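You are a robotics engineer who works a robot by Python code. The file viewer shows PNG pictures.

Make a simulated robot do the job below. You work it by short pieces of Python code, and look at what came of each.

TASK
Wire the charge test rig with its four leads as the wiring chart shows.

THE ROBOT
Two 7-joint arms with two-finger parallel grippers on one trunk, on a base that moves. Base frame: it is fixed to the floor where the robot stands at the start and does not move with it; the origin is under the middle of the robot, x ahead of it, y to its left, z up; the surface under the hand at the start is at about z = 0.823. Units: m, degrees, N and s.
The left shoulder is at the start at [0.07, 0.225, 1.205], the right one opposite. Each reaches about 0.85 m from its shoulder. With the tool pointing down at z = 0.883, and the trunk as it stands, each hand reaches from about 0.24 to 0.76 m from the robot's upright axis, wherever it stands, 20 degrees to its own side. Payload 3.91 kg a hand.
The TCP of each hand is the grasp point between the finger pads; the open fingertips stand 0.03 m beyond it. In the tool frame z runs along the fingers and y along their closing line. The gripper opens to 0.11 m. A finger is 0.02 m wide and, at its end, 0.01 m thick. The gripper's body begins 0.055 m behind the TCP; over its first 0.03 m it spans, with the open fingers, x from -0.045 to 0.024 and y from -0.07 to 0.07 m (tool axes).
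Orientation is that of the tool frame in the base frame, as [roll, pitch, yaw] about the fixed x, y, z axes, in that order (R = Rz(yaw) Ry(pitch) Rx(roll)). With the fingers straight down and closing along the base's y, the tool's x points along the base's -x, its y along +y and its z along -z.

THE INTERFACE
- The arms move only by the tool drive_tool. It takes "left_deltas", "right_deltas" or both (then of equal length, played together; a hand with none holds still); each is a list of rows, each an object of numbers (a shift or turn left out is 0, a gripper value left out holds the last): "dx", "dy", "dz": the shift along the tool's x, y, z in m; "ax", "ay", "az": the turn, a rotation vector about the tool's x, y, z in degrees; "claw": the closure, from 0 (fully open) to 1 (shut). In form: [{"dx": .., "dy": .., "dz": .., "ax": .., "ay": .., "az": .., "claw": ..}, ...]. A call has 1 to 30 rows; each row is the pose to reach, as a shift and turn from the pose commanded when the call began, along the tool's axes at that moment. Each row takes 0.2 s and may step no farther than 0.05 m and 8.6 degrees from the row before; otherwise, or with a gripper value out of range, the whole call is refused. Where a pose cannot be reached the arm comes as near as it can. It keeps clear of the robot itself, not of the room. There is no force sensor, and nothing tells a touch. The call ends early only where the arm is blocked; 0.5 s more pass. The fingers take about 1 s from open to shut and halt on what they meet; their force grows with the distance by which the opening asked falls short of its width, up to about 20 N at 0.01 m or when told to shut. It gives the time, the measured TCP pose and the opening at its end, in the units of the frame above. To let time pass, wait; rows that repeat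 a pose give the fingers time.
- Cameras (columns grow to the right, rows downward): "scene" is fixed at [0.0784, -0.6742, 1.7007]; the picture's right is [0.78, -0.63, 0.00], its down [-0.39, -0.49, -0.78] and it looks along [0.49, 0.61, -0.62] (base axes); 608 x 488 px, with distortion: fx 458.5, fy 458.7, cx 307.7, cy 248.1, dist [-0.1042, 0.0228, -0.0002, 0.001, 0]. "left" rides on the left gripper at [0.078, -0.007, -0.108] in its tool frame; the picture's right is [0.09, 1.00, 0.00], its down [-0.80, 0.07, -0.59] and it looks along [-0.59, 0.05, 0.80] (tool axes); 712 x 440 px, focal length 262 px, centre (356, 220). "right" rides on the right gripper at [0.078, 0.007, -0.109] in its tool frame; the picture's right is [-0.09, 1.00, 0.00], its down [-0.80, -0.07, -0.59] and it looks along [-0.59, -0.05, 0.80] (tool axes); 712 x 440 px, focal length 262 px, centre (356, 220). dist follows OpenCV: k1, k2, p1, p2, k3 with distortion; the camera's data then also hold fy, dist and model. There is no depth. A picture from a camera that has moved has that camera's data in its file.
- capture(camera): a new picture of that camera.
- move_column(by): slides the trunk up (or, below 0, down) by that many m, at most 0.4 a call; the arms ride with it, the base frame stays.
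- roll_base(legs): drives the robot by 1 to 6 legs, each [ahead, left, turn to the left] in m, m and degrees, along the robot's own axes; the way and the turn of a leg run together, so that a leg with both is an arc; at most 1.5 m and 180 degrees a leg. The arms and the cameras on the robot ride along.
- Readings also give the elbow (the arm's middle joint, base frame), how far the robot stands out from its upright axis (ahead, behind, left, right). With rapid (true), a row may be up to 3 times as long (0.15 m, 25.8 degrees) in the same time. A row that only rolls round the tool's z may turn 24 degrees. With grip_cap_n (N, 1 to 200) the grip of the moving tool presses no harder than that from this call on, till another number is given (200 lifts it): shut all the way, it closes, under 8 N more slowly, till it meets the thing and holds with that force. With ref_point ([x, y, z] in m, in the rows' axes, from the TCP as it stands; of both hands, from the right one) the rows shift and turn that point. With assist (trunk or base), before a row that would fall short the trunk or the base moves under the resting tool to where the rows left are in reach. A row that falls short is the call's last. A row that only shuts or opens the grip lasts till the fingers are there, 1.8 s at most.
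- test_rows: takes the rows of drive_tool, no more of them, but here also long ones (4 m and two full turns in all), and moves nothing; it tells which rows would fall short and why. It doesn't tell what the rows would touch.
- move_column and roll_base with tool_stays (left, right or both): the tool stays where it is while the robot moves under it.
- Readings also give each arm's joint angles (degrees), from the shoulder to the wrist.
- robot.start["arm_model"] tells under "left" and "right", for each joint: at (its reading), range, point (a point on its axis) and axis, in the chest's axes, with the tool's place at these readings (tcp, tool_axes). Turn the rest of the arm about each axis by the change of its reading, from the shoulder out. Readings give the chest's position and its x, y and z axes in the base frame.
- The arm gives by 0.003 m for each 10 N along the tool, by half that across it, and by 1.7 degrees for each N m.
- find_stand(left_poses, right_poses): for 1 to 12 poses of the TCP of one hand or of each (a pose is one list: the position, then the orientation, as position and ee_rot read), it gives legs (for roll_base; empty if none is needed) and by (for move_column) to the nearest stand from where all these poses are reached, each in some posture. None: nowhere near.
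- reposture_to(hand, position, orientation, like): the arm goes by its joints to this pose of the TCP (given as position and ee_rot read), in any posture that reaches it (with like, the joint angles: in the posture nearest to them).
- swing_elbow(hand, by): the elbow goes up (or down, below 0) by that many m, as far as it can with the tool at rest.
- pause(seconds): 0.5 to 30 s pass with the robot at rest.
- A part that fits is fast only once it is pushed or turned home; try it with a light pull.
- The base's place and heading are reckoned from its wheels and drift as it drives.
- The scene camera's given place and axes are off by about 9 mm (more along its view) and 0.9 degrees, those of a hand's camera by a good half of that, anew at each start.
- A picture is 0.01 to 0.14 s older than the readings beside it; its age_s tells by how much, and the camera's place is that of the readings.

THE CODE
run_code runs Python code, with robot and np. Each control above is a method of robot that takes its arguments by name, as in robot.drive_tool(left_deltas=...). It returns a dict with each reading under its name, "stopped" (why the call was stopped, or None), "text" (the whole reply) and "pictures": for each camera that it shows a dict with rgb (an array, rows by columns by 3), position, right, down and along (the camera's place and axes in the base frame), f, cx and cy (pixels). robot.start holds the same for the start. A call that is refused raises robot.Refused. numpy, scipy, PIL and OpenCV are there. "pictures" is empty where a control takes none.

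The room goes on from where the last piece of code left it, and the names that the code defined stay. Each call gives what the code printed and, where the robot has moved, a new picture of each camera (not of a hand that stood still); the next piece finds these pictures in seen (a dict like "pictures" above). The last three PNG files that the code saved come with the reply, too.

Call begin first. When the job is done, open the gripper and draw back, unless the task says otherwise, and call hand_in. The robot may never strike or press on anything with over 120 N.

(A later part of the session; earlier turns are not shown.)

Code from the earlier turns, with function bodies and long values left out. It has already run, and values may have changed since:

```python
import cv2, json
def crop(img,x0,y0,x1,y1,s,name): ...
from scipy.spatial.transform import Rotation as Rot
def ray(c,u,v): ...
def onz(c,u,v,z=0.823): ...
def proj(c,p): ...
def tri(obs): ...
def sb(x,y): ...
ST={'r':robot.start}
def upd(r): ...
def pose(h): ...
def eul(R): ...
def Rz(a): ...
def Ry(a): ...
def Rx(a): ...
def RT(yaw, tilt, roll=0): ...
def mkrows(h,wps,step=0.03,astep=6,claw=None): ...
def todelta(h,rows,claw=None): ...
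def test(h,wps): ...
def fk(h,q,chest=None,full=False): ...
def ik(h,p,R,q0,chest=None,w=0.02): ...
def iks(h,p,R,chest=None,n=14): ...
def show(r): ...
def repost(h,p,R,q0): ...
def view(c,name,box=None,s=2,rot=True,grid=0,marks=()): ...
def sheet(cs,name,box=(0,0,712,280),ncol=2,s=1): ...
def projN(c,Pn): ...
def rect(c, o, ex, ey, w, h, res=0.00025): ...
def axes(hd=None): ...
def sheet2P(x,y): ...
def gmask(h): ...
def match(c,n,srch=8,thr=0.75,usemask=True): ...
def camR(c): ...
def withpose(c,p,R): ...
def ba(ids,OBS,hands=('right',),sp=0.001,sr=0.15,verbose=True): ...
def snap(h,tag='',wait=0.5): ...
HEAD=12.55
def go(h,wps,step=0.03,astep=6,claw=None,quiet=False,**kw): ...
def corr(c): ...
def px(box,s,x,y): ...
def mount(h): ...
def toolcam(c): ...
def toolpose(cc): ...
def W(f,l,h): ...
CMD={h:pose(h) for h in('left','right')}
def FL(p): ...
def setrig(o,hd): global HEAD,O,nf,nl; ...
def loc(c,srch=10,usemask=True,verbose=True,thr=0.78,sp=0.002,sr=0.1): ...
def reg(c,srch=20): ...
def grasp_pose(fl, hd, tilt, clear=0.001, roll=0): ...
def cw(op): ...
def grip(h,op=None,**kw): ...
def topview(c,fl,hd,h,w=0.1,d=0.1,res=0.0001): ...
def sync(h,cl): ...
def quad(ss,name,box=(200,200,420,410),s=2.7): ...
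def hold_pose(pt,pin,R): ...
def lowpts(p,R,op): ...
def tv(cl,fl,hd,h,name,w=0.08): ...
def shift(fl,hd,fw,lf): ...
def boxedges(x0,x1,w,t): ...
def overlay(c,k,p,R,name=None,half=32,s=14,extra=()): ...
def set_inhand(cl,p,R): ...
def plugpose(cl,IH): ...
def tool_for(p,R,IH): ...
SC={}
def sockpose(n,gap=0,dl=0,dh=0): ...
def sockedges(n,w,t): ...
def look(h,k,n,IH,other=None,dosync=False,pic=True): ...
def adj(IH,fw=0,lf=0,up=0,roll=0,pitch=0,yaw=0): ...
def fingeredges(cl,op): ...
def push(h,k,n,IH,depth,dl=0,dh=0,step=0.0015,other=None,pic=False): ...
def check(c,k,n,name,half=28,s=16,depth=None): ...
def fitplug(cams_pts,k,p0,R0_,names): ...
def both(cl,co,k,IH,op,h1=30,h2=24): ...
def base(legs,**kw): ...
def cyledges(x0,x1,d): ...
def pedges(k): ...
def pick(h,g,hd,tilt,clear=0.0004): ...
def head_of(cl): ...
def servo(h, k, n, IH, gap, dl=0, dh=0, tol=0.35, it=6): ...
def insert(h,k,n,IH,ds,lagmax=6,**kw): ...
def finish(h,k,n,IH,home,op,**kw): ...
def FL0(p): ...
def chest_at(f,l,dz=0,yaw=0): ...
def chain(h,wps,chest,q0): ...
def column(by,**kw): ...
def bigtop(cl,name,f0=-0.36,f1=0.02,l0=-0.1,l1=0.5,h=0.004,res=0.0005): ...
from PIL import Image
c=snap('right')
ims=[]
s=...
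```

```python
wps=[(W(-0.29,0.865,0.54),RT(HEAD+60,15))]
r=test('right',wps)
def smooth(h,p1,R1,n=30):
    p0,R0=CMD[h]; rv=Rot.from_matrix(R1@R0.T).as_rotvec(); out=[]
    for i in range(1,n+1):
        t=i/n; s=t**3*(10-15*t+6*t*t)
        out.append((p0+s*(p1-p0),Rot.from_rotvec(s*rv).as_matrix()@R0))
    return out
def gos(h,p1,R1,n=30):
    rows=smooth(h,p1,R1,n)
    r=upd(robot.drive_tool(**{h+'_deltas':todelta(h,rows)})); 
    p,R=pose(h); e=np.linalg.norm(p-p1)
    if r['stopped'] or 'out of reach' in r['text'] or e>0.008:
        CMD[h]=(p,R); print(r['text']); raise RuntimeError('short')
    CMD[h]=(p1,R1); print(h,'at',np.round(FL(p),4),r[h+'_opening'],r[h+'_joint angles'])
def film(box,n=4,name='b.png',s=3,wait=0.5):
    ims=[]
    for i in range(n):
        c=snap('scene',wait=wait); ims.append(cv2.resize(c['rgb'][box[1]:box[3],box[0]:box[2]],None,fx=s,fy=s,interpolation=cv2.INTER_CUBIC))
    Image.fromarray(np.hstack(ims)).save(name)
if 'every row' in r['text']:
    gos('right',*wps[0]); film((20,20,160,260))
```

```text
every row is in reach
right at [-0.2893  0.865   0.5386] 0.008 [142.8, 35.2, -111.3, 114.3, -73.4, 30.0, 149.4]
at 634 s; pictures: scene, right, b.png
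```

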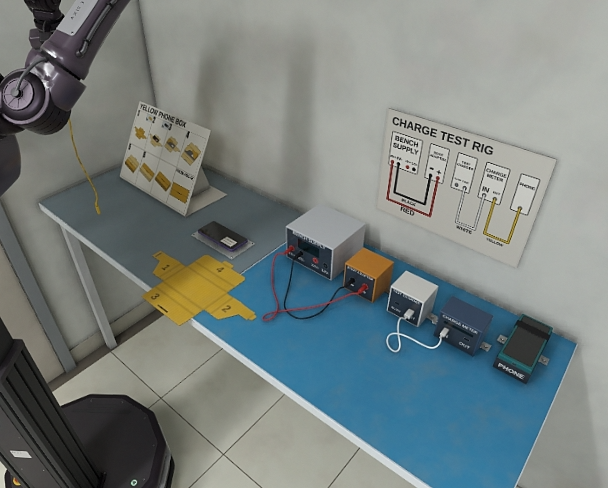

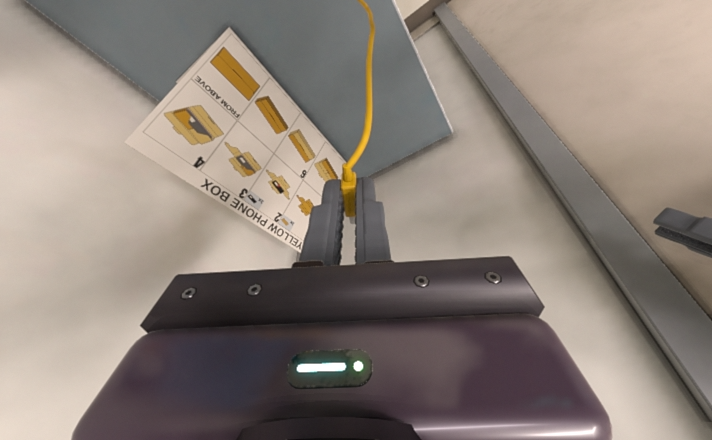

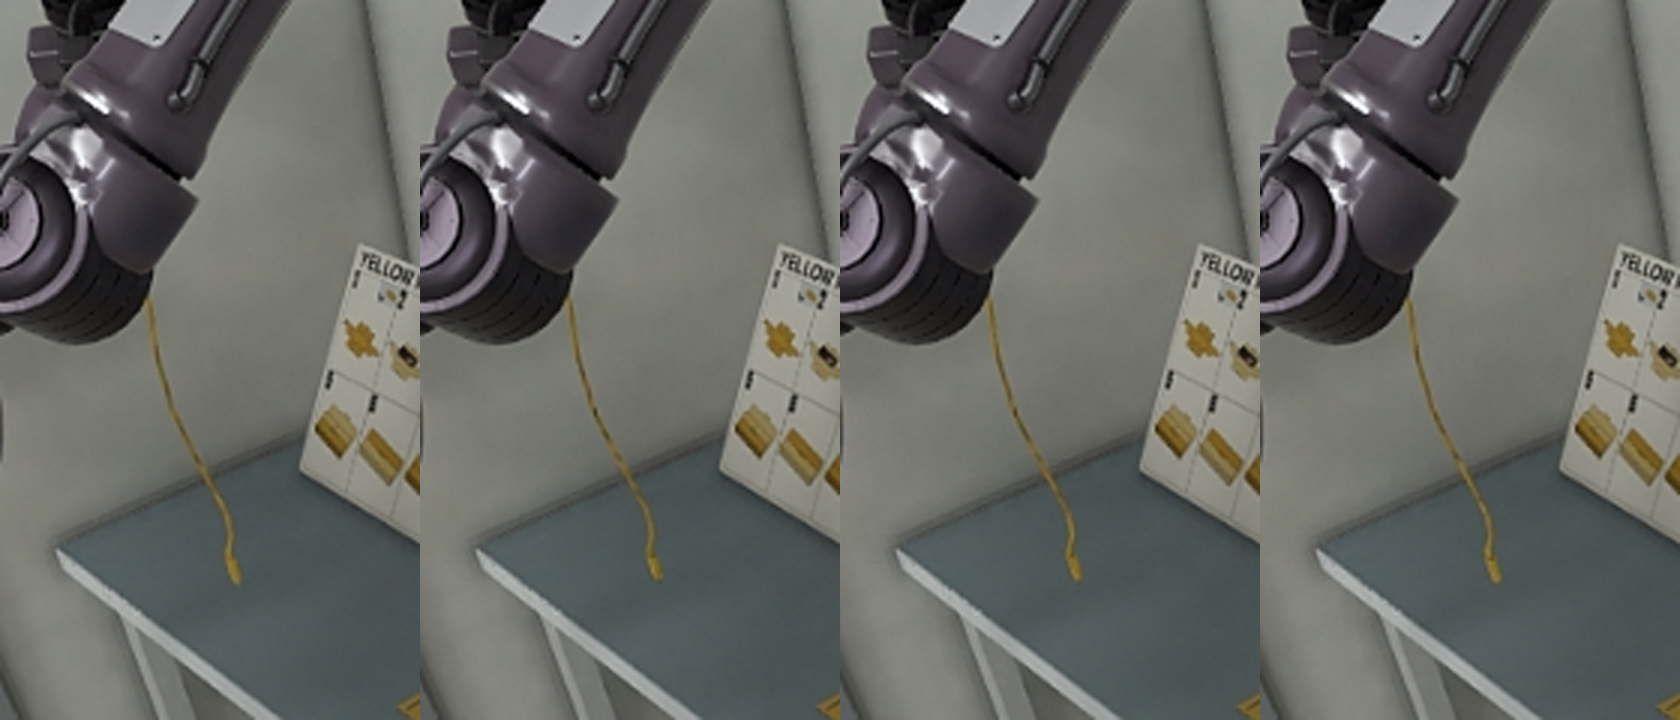

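```python
print(FL(np.array([0.0784,-0.6742,1.7007])))
def baseto(f,l,hd,**kw):
    x,y,a=ST['r']['robot x, y, heading']; t=W(f,l,0)[:2]-np.array([x,y]); d=Rz(-a)[:2,:2]@t
    return base([[float(d[0]),float(d[1]),float(hd)]],**kw)
baseto(-0.70,0.42,0)
film((40,20,240,330),s=2,name='a.png')
```

```text
[-0.8119 -0.3414  0.8772]
stopped None [0.0181, 0.0921, 53.3] base f,l [-0.6989  0.4189]
at 640 s; pictures: scene, right, left, a.png
```

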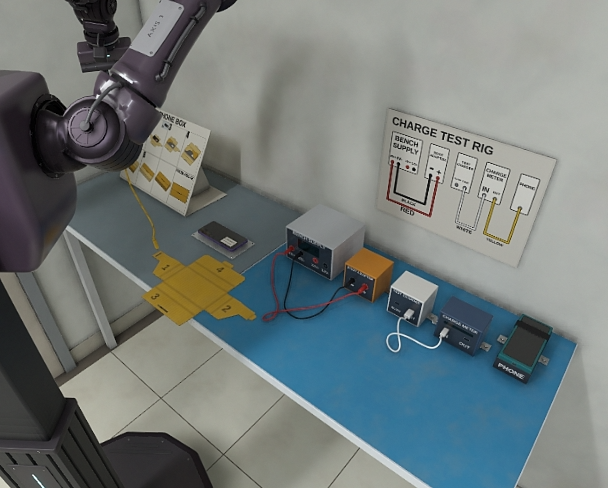

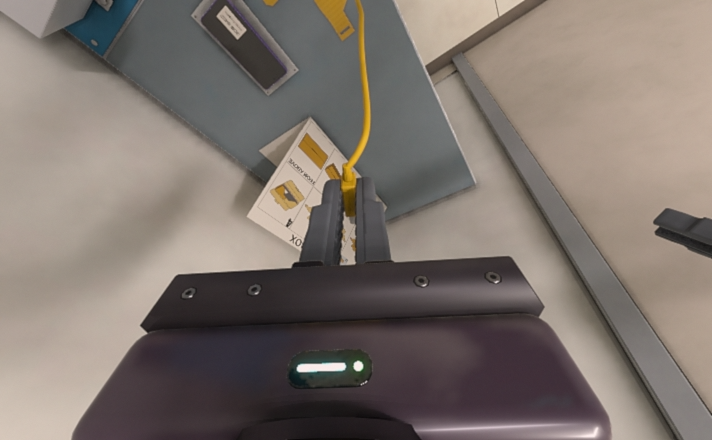

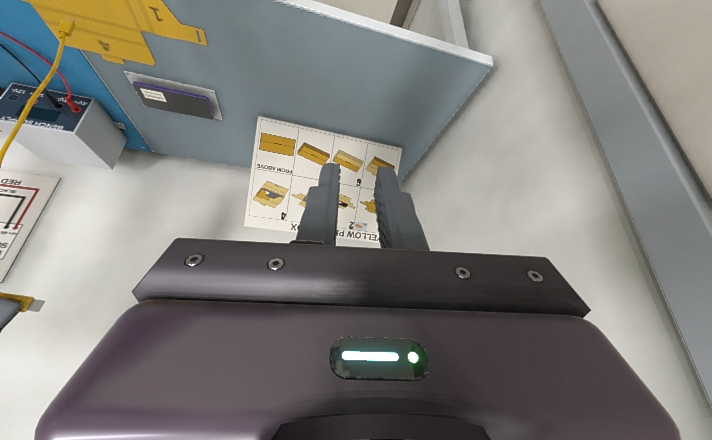

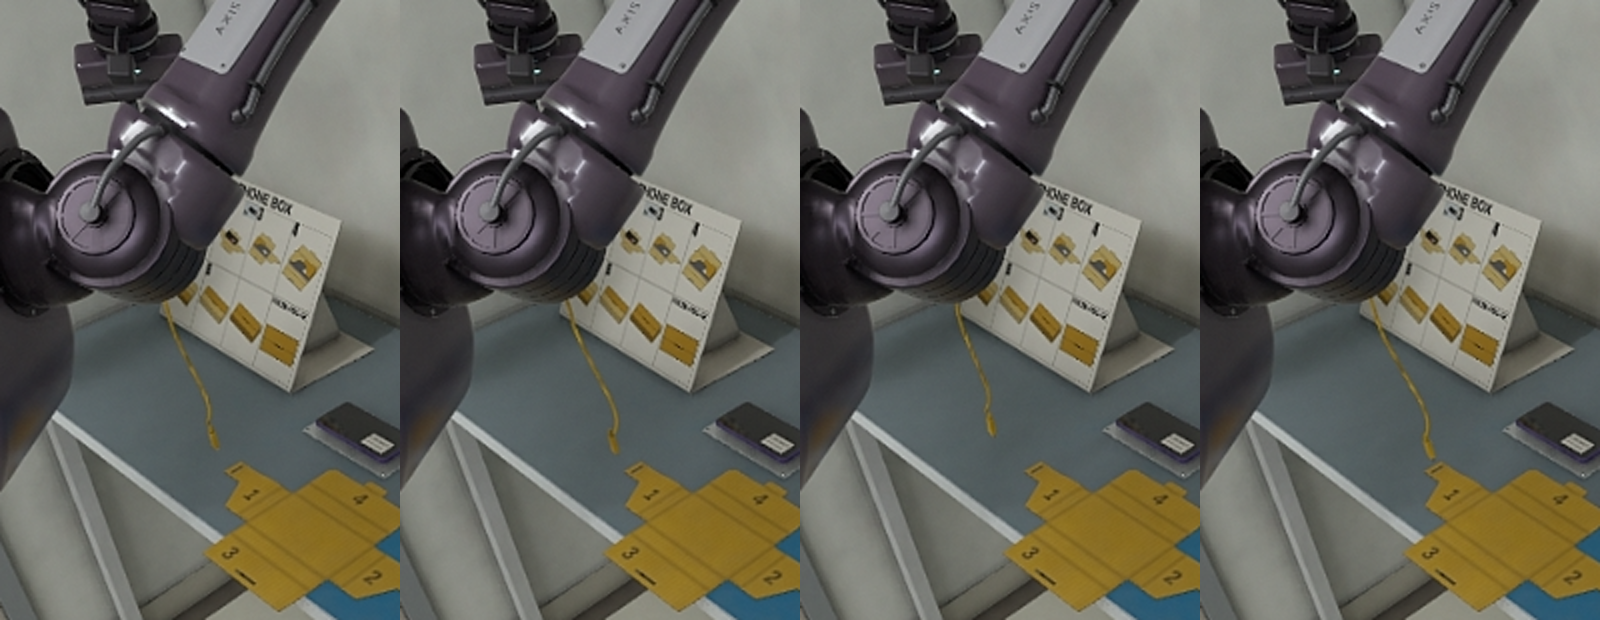

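```python
upd(robot.pause(seconds=4))
base([[0,0,float(HEAD-ST['r']['robot x, y, heading'][2])]])
film((150,60,350,360),s=2,name='a.png',wait=0.5)
print(ST['r']['text'])
```

```text
stopped None [0.0198, 0.094, 13.2] base f,l [-0.6969  0.4203]
time_s: 653.0
left_position: [0.4056, 0.4799, 1.2946]
left_ee_rot: [-179.9, 30.0, 163.5]
left_opening: 0.0206
left_joint angles: [134.7, 81.0, -113.7, 123.4, -73.8, 9.7, 106.2]
left_elbow: [0.0189, 0.6266, 1.4512]
right_position: [0.4809, 0.0942, 1.3619]
right_ee_rot: [-179.9, 15.0, -146.8]
right_opening: 0.008
right_joint angles: [142.8, 34.9, -111.3, 114.1, -73.5, 30.1, 149.4]
right_elbow: [0.3319, -0.225, 1.6122]
trunk travel left (down, up): [-0.906, 0.034]
robot x, y, heading: [0.0198, 0.094, 13.3]
stands out: [0.495, 0.265, 0.59, 0.452]
chest position: [0.0243, 0.0956, 1.4101]
chest axes: [[0.9738, 0.2276, -0.0033], [-0.2276, 0.9738, -0.001], [0.003, 0.0017, 1.0]]
at 653 s; pictures: scene, right, left, a.png
```

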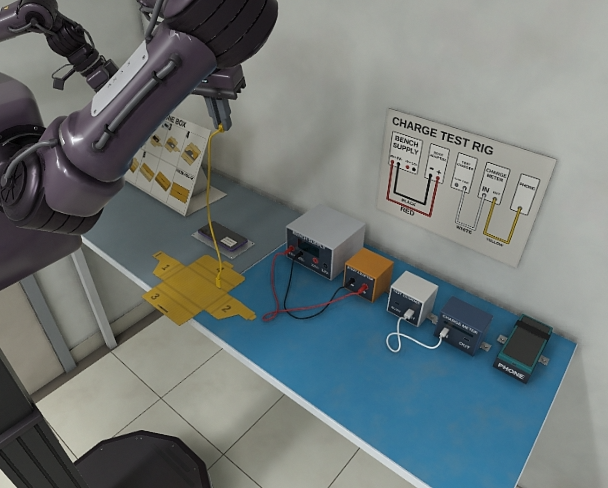

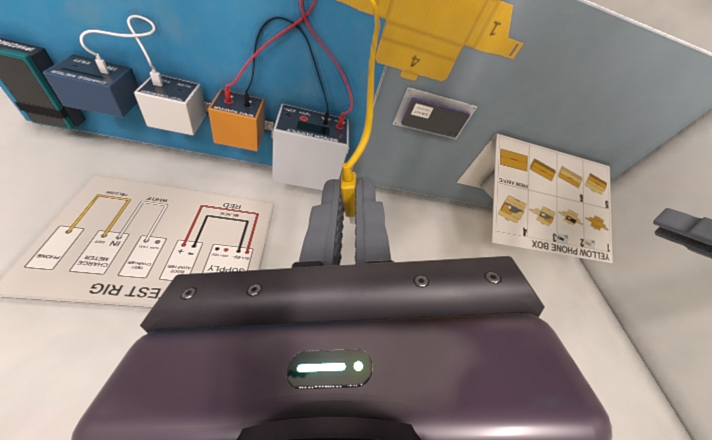

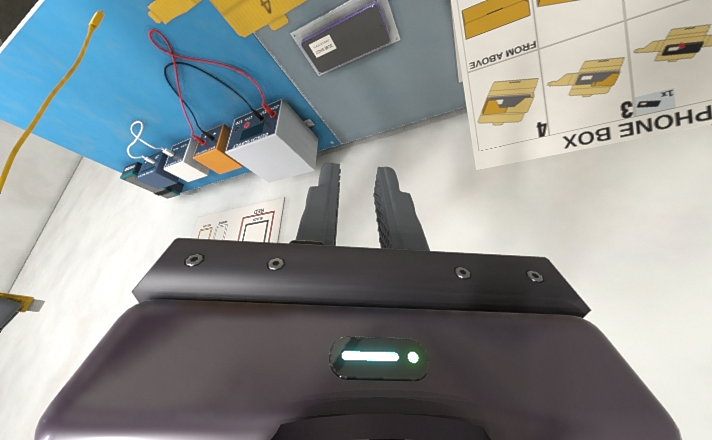

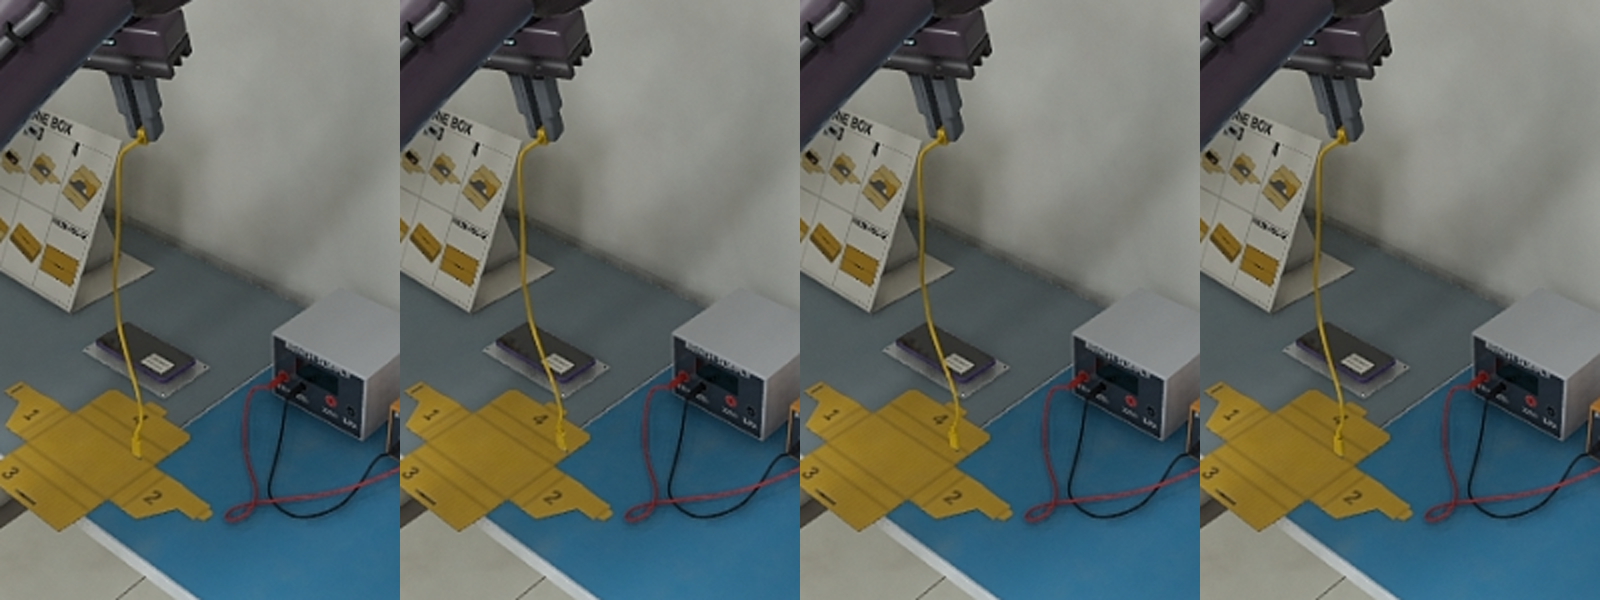

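```python
upd(robot.pause(seconds=3))
baseto(-0.675,-0.03,0)
print(ST['r']['text'])
upd(robot.pause(seconds=3))
c=snap('right'); view(c,'a.png')
c2=snap('left',wait=0); view(c2,'b.png')
```

```text
stopped None [0.1407, -0.3306, 13.6] base f,l [-0.6742 -0.0206]
time_s: 663.2
left_position: [0.5236, 0.0553, 1.2936]
left_ee_rot: [180.0, 30.1, 163.7]
left_opening: 0.0206
left_joint angles: [134.7, 80.9, -113.7, 123.5, -73.7, 9.7, 106.2]
left_elbow: [0.1342, 0.2005, 1.4483]
right_position: [0.5999, -0.3316, 1.3628]
right_ee_rot: [-180.0, 14.8, -146.5]
right_opening: 0.008
right_joint angles: [142.8, 35.0, -111.3, 114.1, -73.5, 30.1, 149.3]
right_elbow: [0.4506, -0.6507, 1.6101]
trunk travel left (down, up): [-0.906, 0.034]
robot x, y, heading: [0.1407, -0.3306, 13.6]
stands out: [0.495, 0.265, 0.589, 0.454]
chest position: [0.1439, -0.3329, 1.4104]
chest axes: [[0.9725, 0.2329, -0.0033], [-0.2329, 0.9725, -0.0001], [0.0032, 0.0009, 1.0]]
at 668 s; pictures: scene, right, left, a.png, b.png
```

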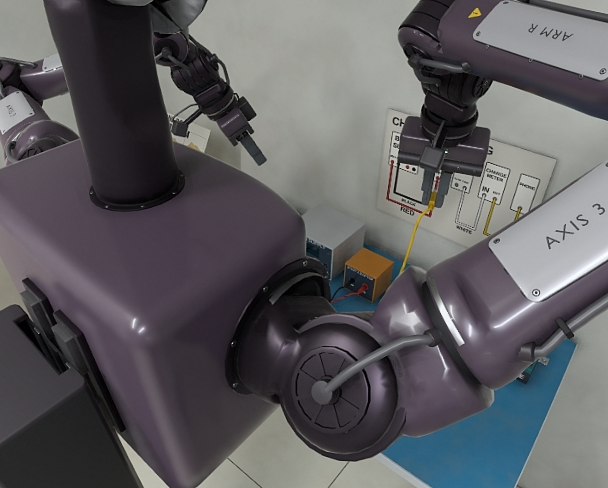

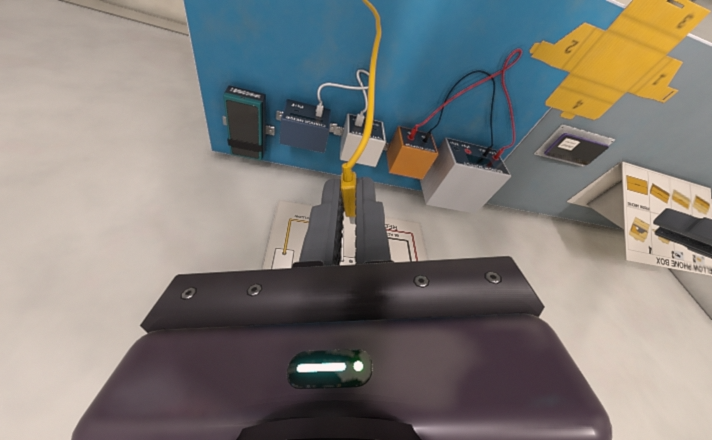

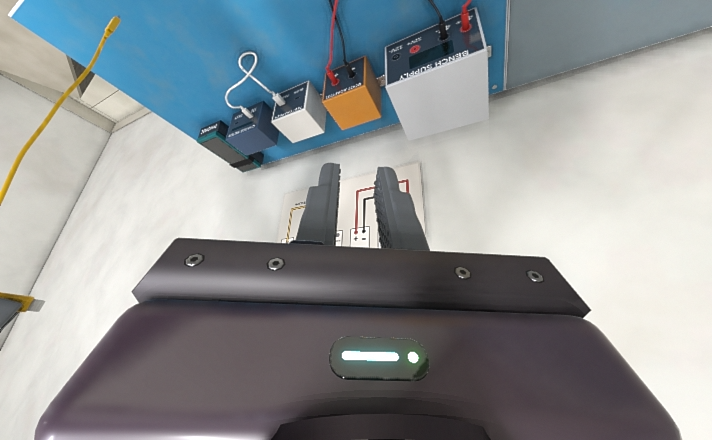

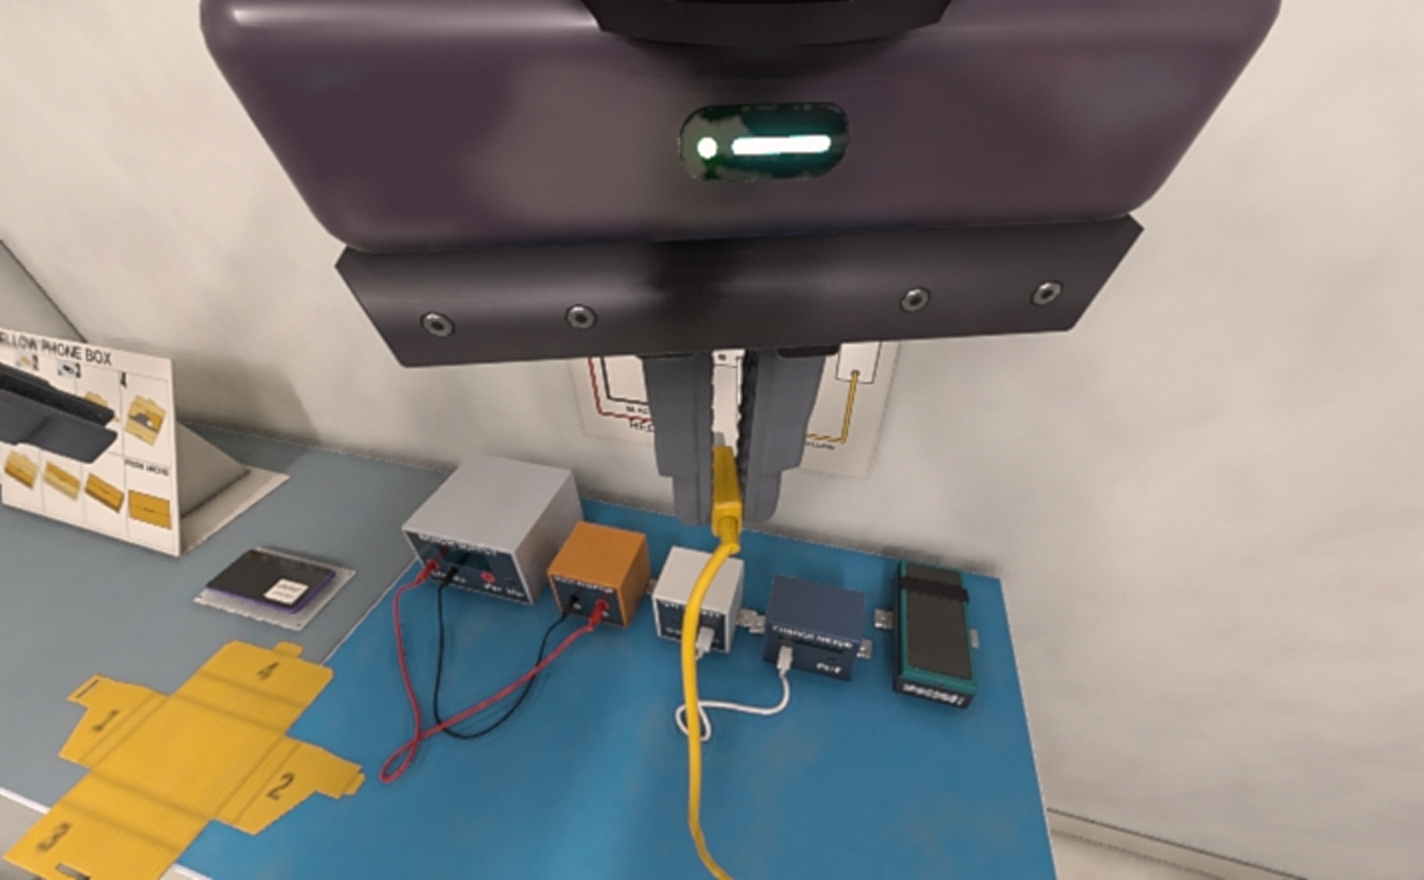

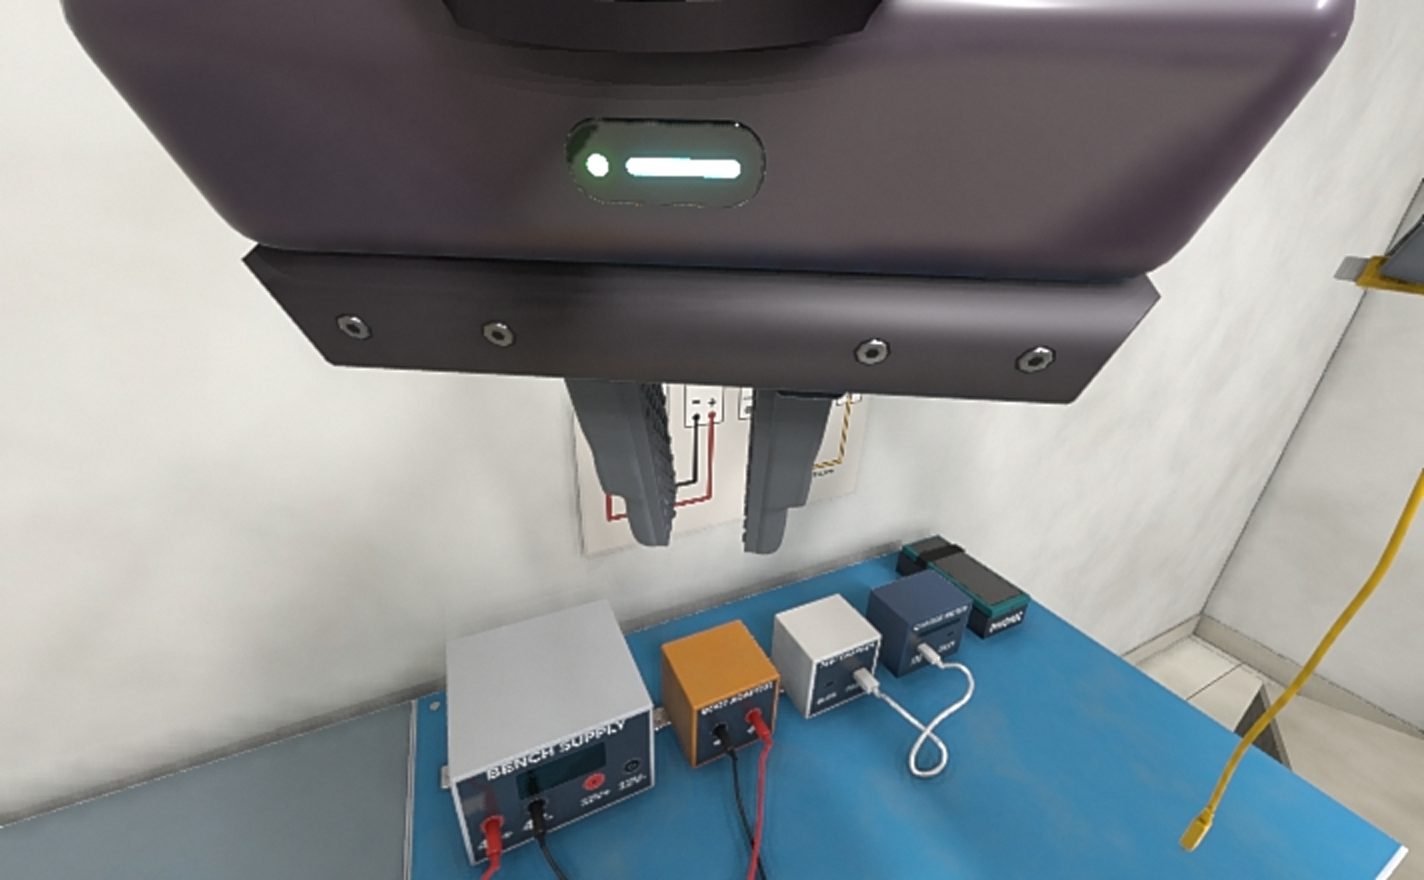

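```python
print(SC['PH'],SC['OUT'],FL(CMD['right'][0]),FL(CMD['left'][0]))
wps=[(W(-0.23,0.12,0.30),RT(HEAD-40,35)),(W(-0.21,0.06,0.21),RT(HEAD-40,35))]
r=test('left',wps)
if 'every row' in r['text']:
    go('left',wps,step=0.02)
    c=snap('left'); reg(c,20); cl=loc(c); sync('left',cl); view(c,'a.png')
    cr=snap('right',wait=0); print('right',FL(cr['tp']))
```

```text
[ 0.0002 -0.3103  0.0434] [-0.     -0.1913  0.0434] [-0.2269 -0.1245  0.5393] [-0.2146  0.2697  0.4701]
every row is in reach
left at [ 0.575 -0.149  1.032] [179.9  34.8 153.1] err mm [-0.  -1.  -1.5] 0.3 open 0.0206 q [89.1, 44.4, -123.3, 114.8, -23.9, -26.7, 103.6]
loc: n 8 / 8 shift(f,l,h) [-4.49 -3.19  0.11] rot [ 0.04  0.08 -0.54] med res 0.03
rig moved [3.3 6.9 0.2] yaw 0.54
loc: n 8 / 8 shift(f,l,h) [ 0.03 -0.15 -0.19] rot [ 0.05  0.02 -0.01] med res 0.04
sync: cam-tool minus cmd (f,l,h) [ 0.2   1.24 -1.71] rot [0.37 0.18 0.18] | minus reading [ 0.   2.1 -0.3]
right [-0.234  -0.1284  0.5387]
at 679 s; pictures: scene, left, a.png
```

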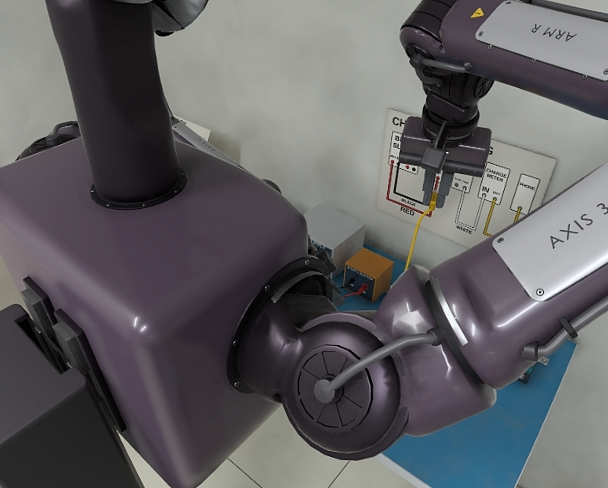

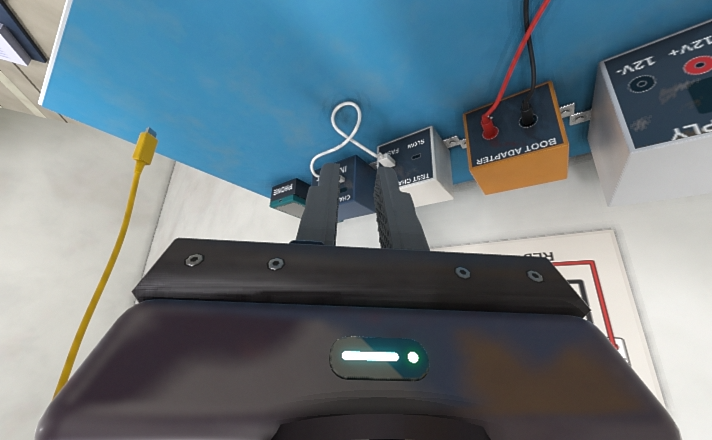

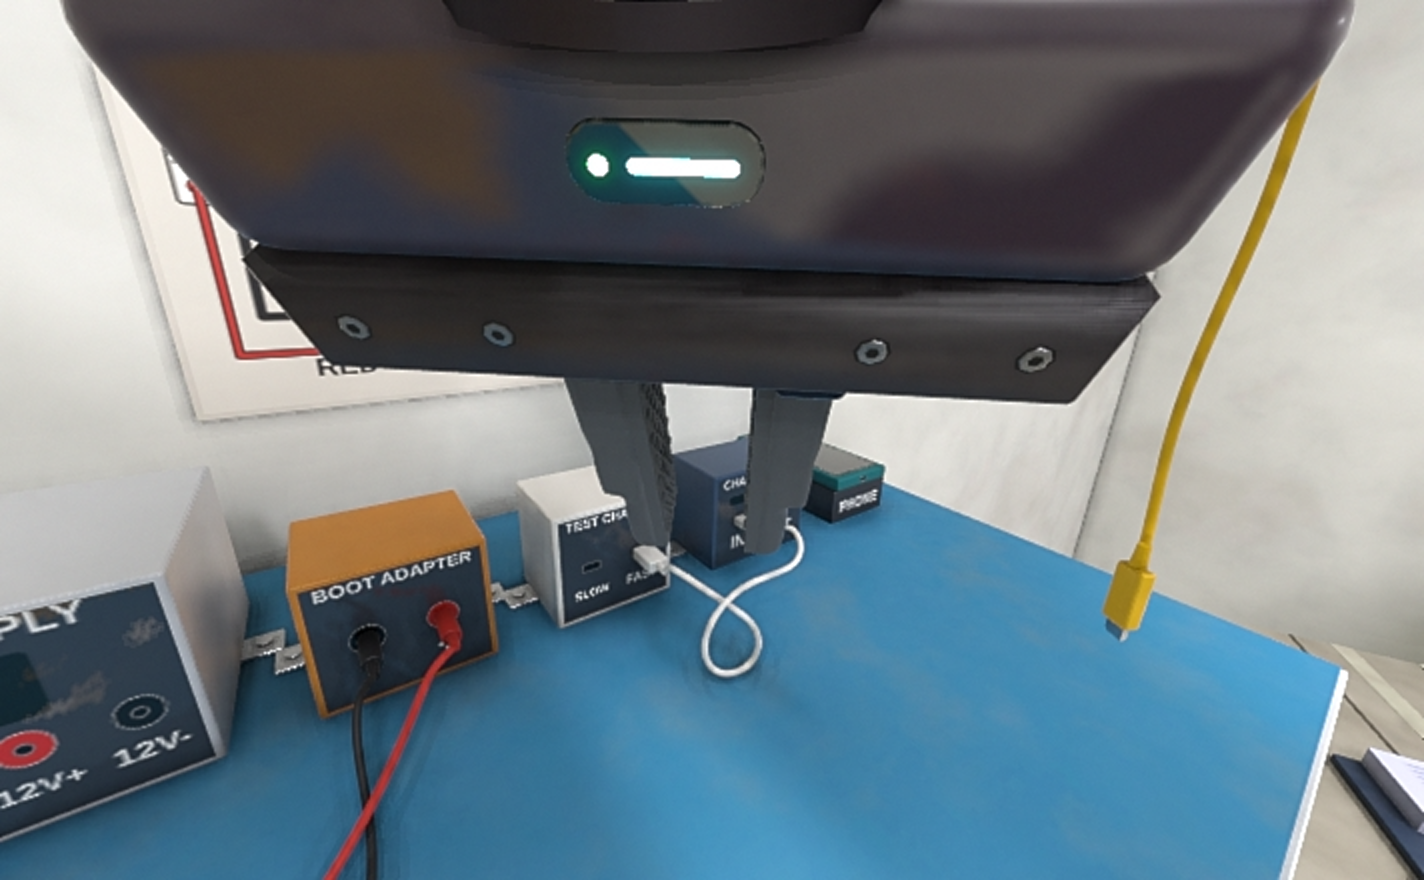

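```python
CMD['right']=pose('right')
wps=[(W(-0.15,-0.26,0.50),RT(HEAD+90,12))]
r=test('right',wps)
if 'every row' in r['text']:
    gos('right',*wps[0])
    go('left',[(W(-0.2,-0.03,0.2),RT(HEAD-65,40))],step=0.02)
    c=snap('left'); view(c,'a.png')
    c=snap('left',wait=0.6); view(c,'b.png',box=(150,20,400,200),s=5)
```

```text
every row is in reach
right at [-0.1498 -0.2586  0.5004] 0.008 [139.7, 37.2, -134.7, 88.6, -70.4, 46.2, 46.4]
left at [ 0.6076 -0.2301  1.026 ] [180.   40.5 128.4] err mm [-2.5 -2.   2.5] 0.51 open 0.0206 q [86.7, 32.9, -123.2, 102.5, -15.0, -9.1, 85.1]
at 691 s; pictures: scene, right, left, a.png, b.png
```

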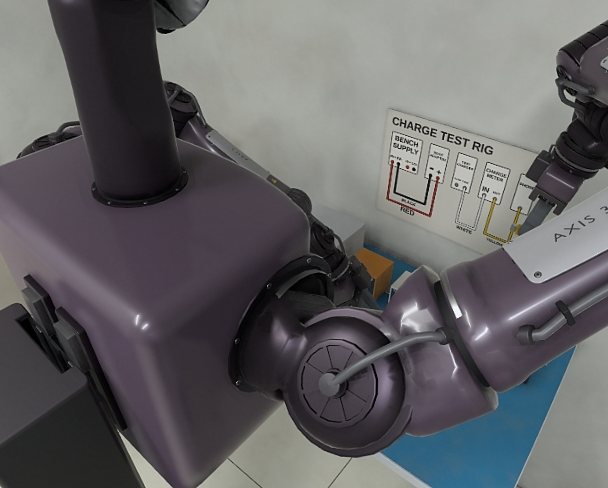

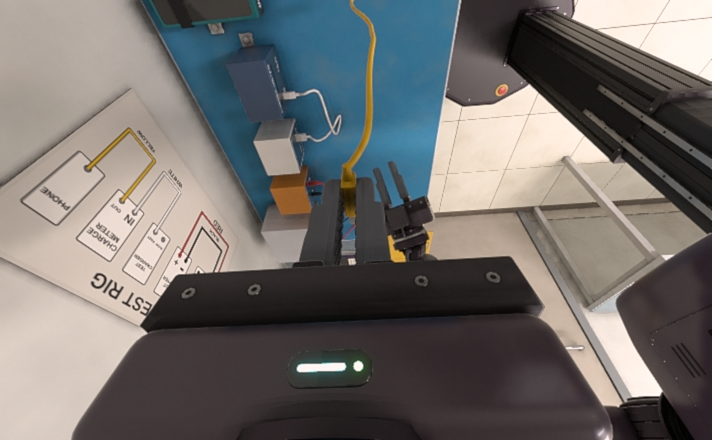

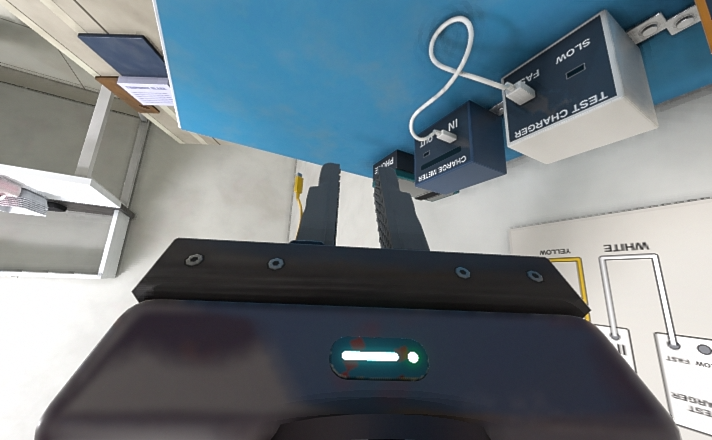

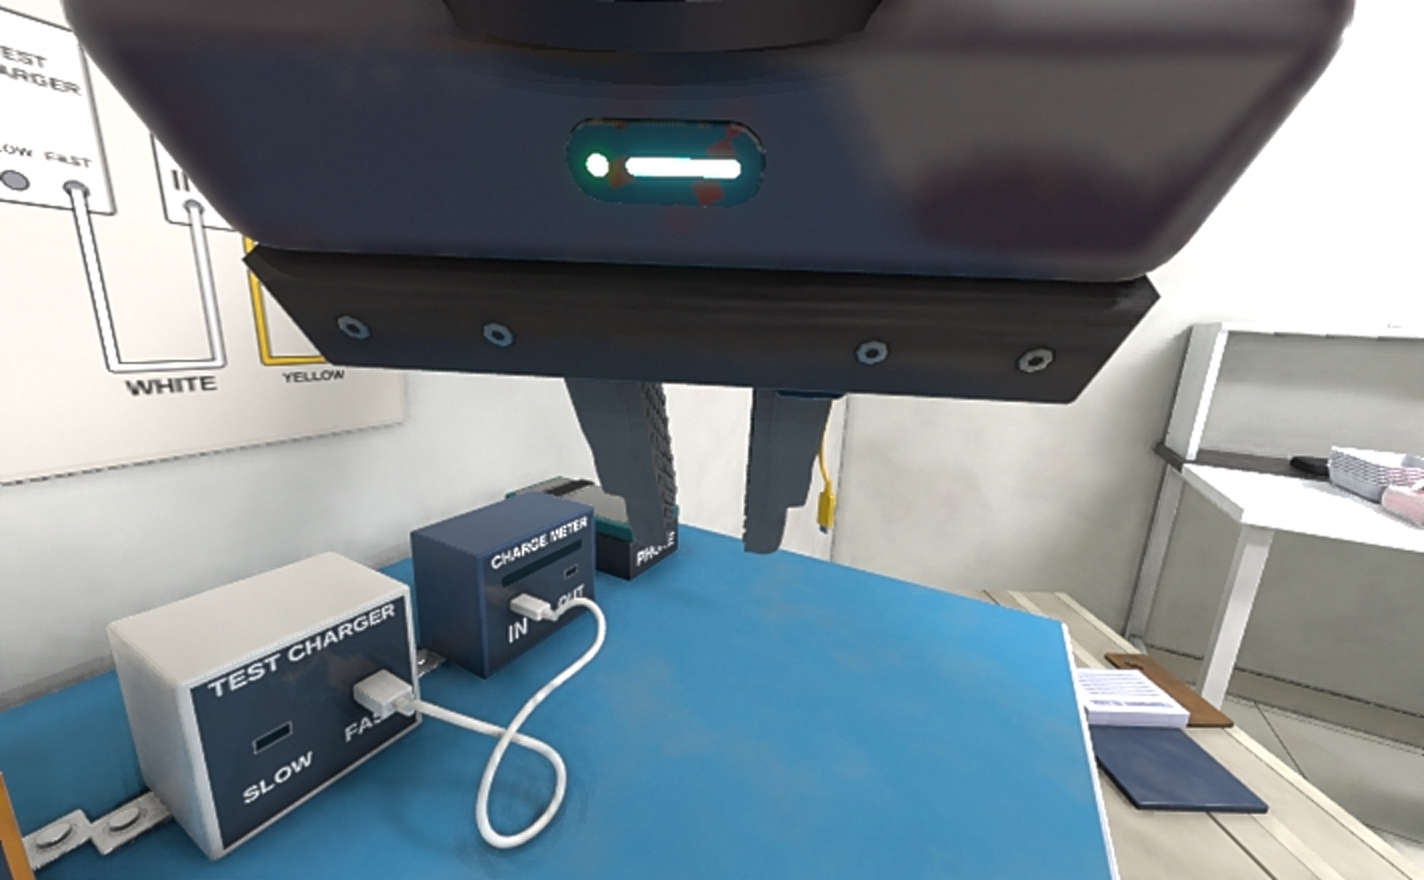

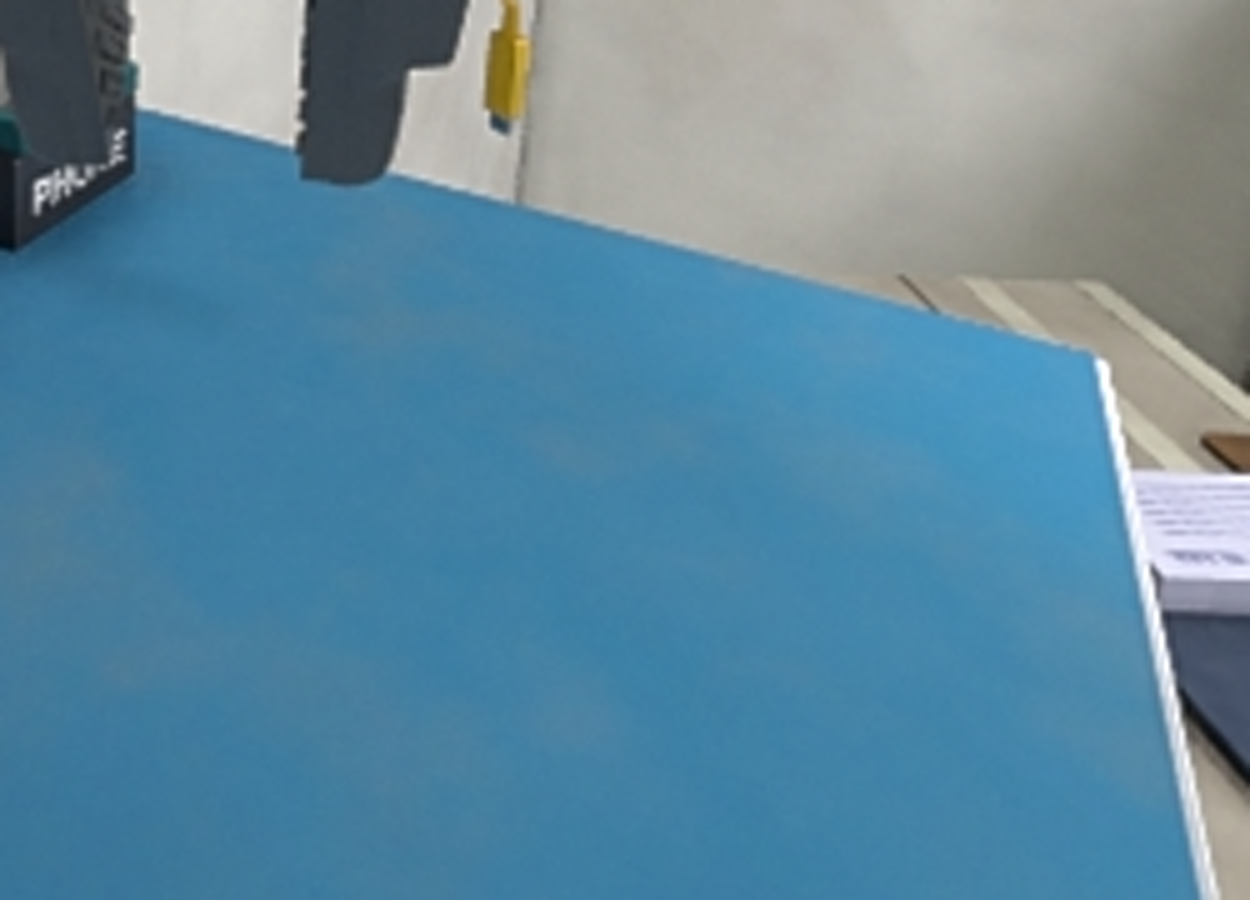

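```python
grip('left',0.1)
gos('right',W(-0.10,-0.265,0.45),RT(HEAD+95,12),n=20)
c=snap('left'); view(c,'a.png',box=(200,20,480,240),s=4)
go('right',[(W(-0.105,-0.265,0.425),RT(HEAD+95,12)),(W(-0.14,-0.265,0.40),RT(HEAD+95,12)),(W(-0.17,-0.265,0.37),RT(HEAD+95,12))],step=0.004)
c=snap('left'); view(c,'b.png',box=(200,20,480,240),s=4)
```

```text
left opening 0.1 None
right at [-0.0992 -0.2641  0.4521] 0.008 [128.8, 30.8, -136.0, 75.5, -66.2, 46.9, 37.7]
right at [ 0.6936 -0.4477  1.195 ] [-179.8   12.1  -71.8] err mm [-0.5  2.   1.5] 0.4 open 0.008 q [121.7, 47.4, -126.6, 96.6, -66.4, 27.9, 43.8]
at 708 s; pictures: scene, right, left, a.png, b.png
```

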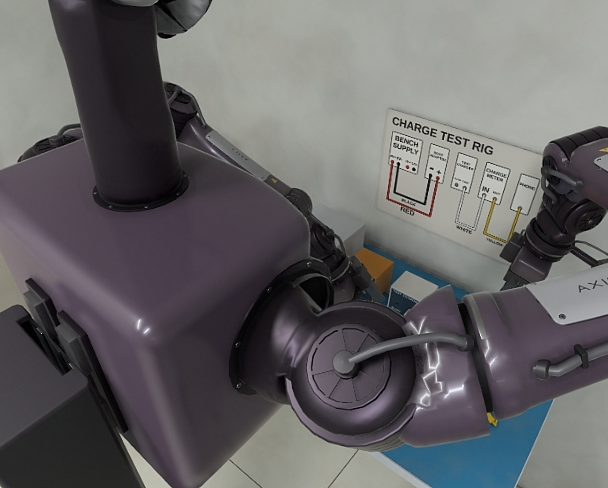

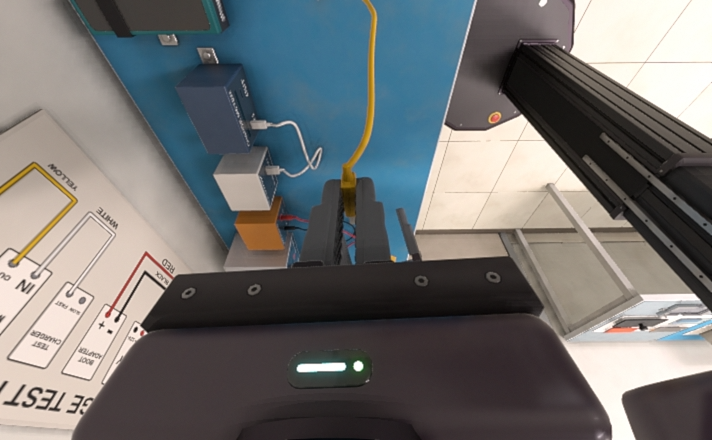

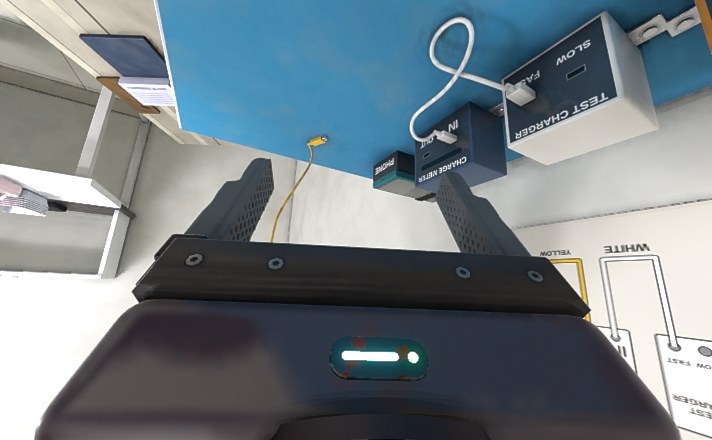

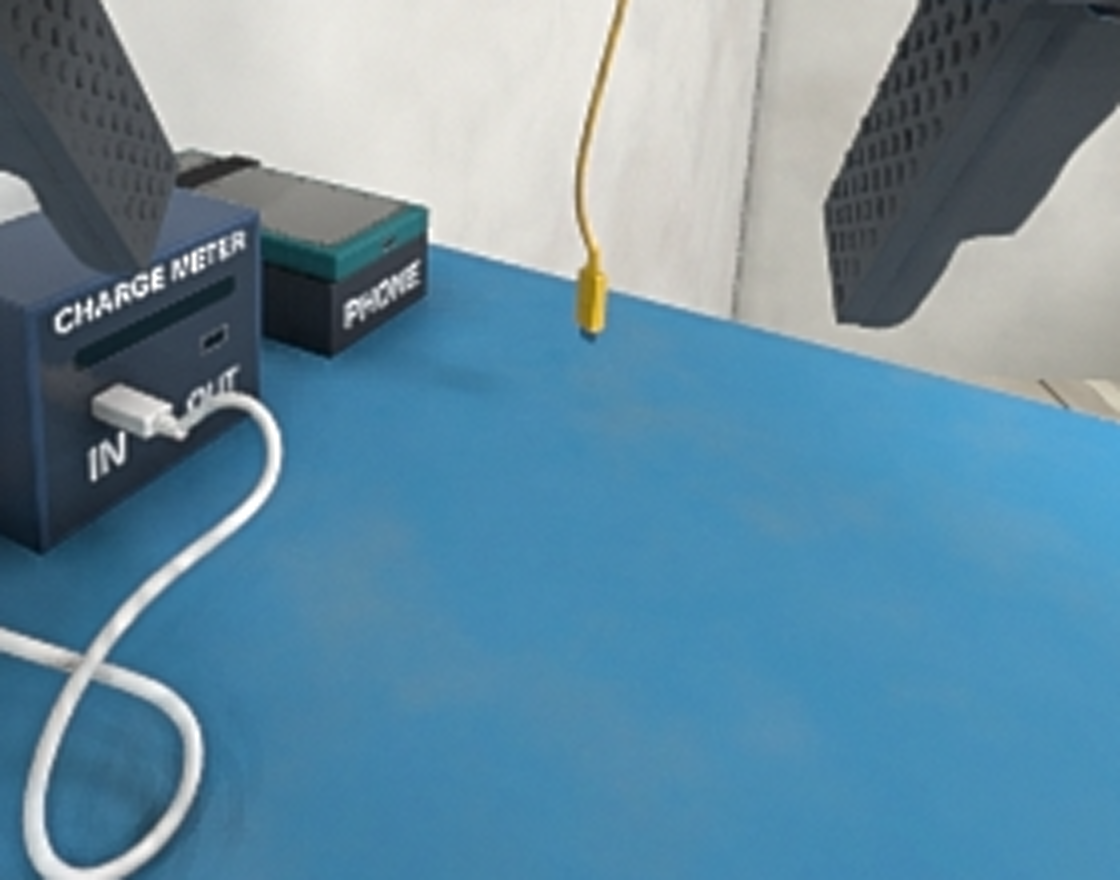

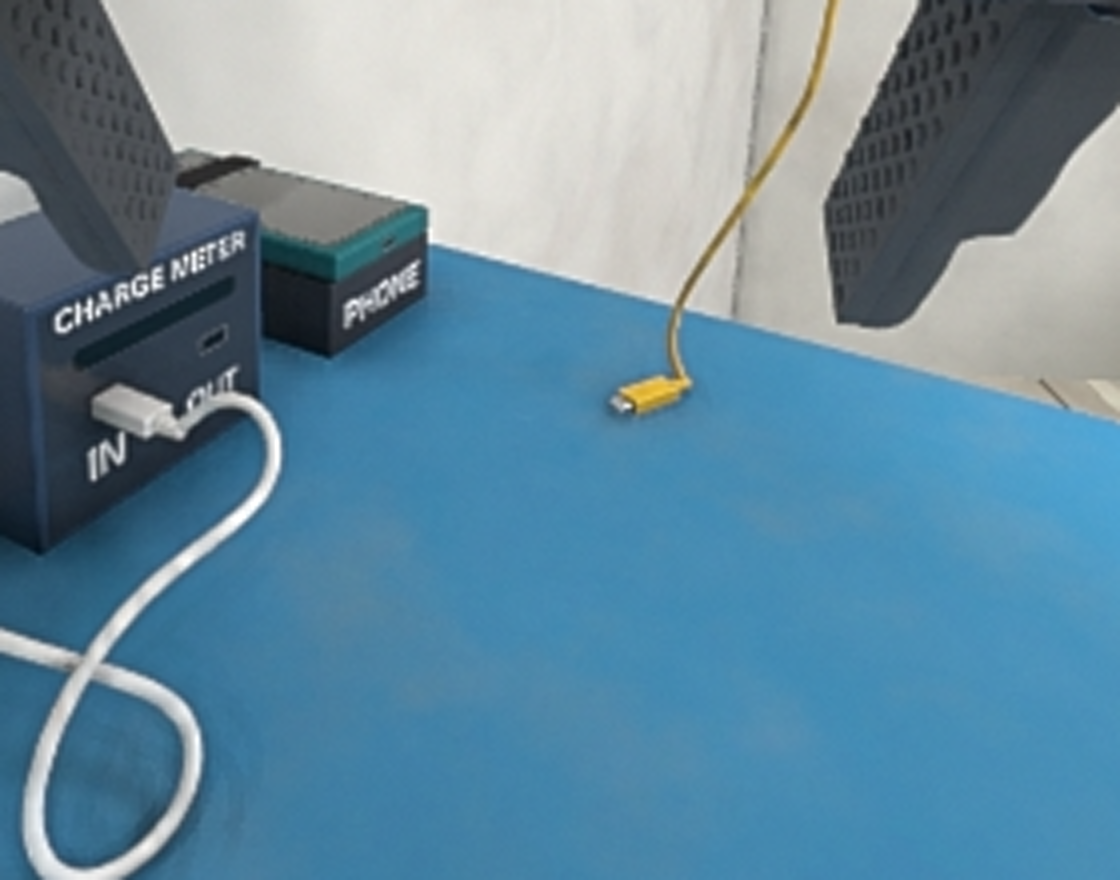

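```python
go('right',[(W(-0.22,-0.265,0.30),RT(HEAD+70,12)),(W(-0.25,-0.25,0.24),RT(HEAD+55,12))],step=0.008,astep=2)
c=snap('left'); view(c,'a.png',box=(150,20,480,260),s=4)
sv={h:CMD[h] for h in CMD}
column(-0.2,tool_stays='both')
print({h:np.round((CMD[h][0]-sv[h][0])*1000,1) for h in CMD})
print(ST['r']['text'])
c=snap('left'); view(c,'b.png',box=(150,20,480,260),s=4)
```

```text
right at [ 0.6127 -0.4517  1.0638] [ 179.8   12.1 -111.4] err mm [-0.1  2.   0.3] 0.27 open 0.008 q [104.2, 59.9, -124.0, 116.1, -55.2, -2.5, 87.8]
stopped None [0.1423, -0.3322, 1.2057] [-0.701, 0.239]
{'left': array([-2.5, -2. ,  2.8]), 'right': array([1.8, 1.7, 0.7])}
time_s: 717.0
left_position: [0.6076, -0.2301, 1.0263]
left_ee_rot: [-179.9, 40.4, 128.6]
left_opening: 0.1
left_joint angles: [112.4, 40.2, -111.7, 116.8, -36.5, 3.0, 105.1]
left_elbow: [0.3313, 0.1296, 1.2934]
right_position: [0.6146, -0.452, 1.0642]
right_ee_rot: [179.8, 12.2, -111.4]
right_opening: 0.008
right_joint angles: [127.8, 61.7, -110.8, 119.8, -79.9, 21.0, 93.9]
right_elbow: [0.4416, -0.7521, 1.3001]
trunk travel left (down, up): [-0.701, 0.239]
robot x, y, heading: [0.1407, -0.3307, 13.6]
stands out: [0.547, 0.265, 0.477, 0.554]
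chest position: [0.1423, -0.3322, 1.2057]
chest axes: [[0.9725, 0.233, -0.0039], [-0.233, 0.9725, 0.0006], [0.004, 0.0003, 1.0]]
at 718 s; pictures: scene, right, a.png, b.png
```

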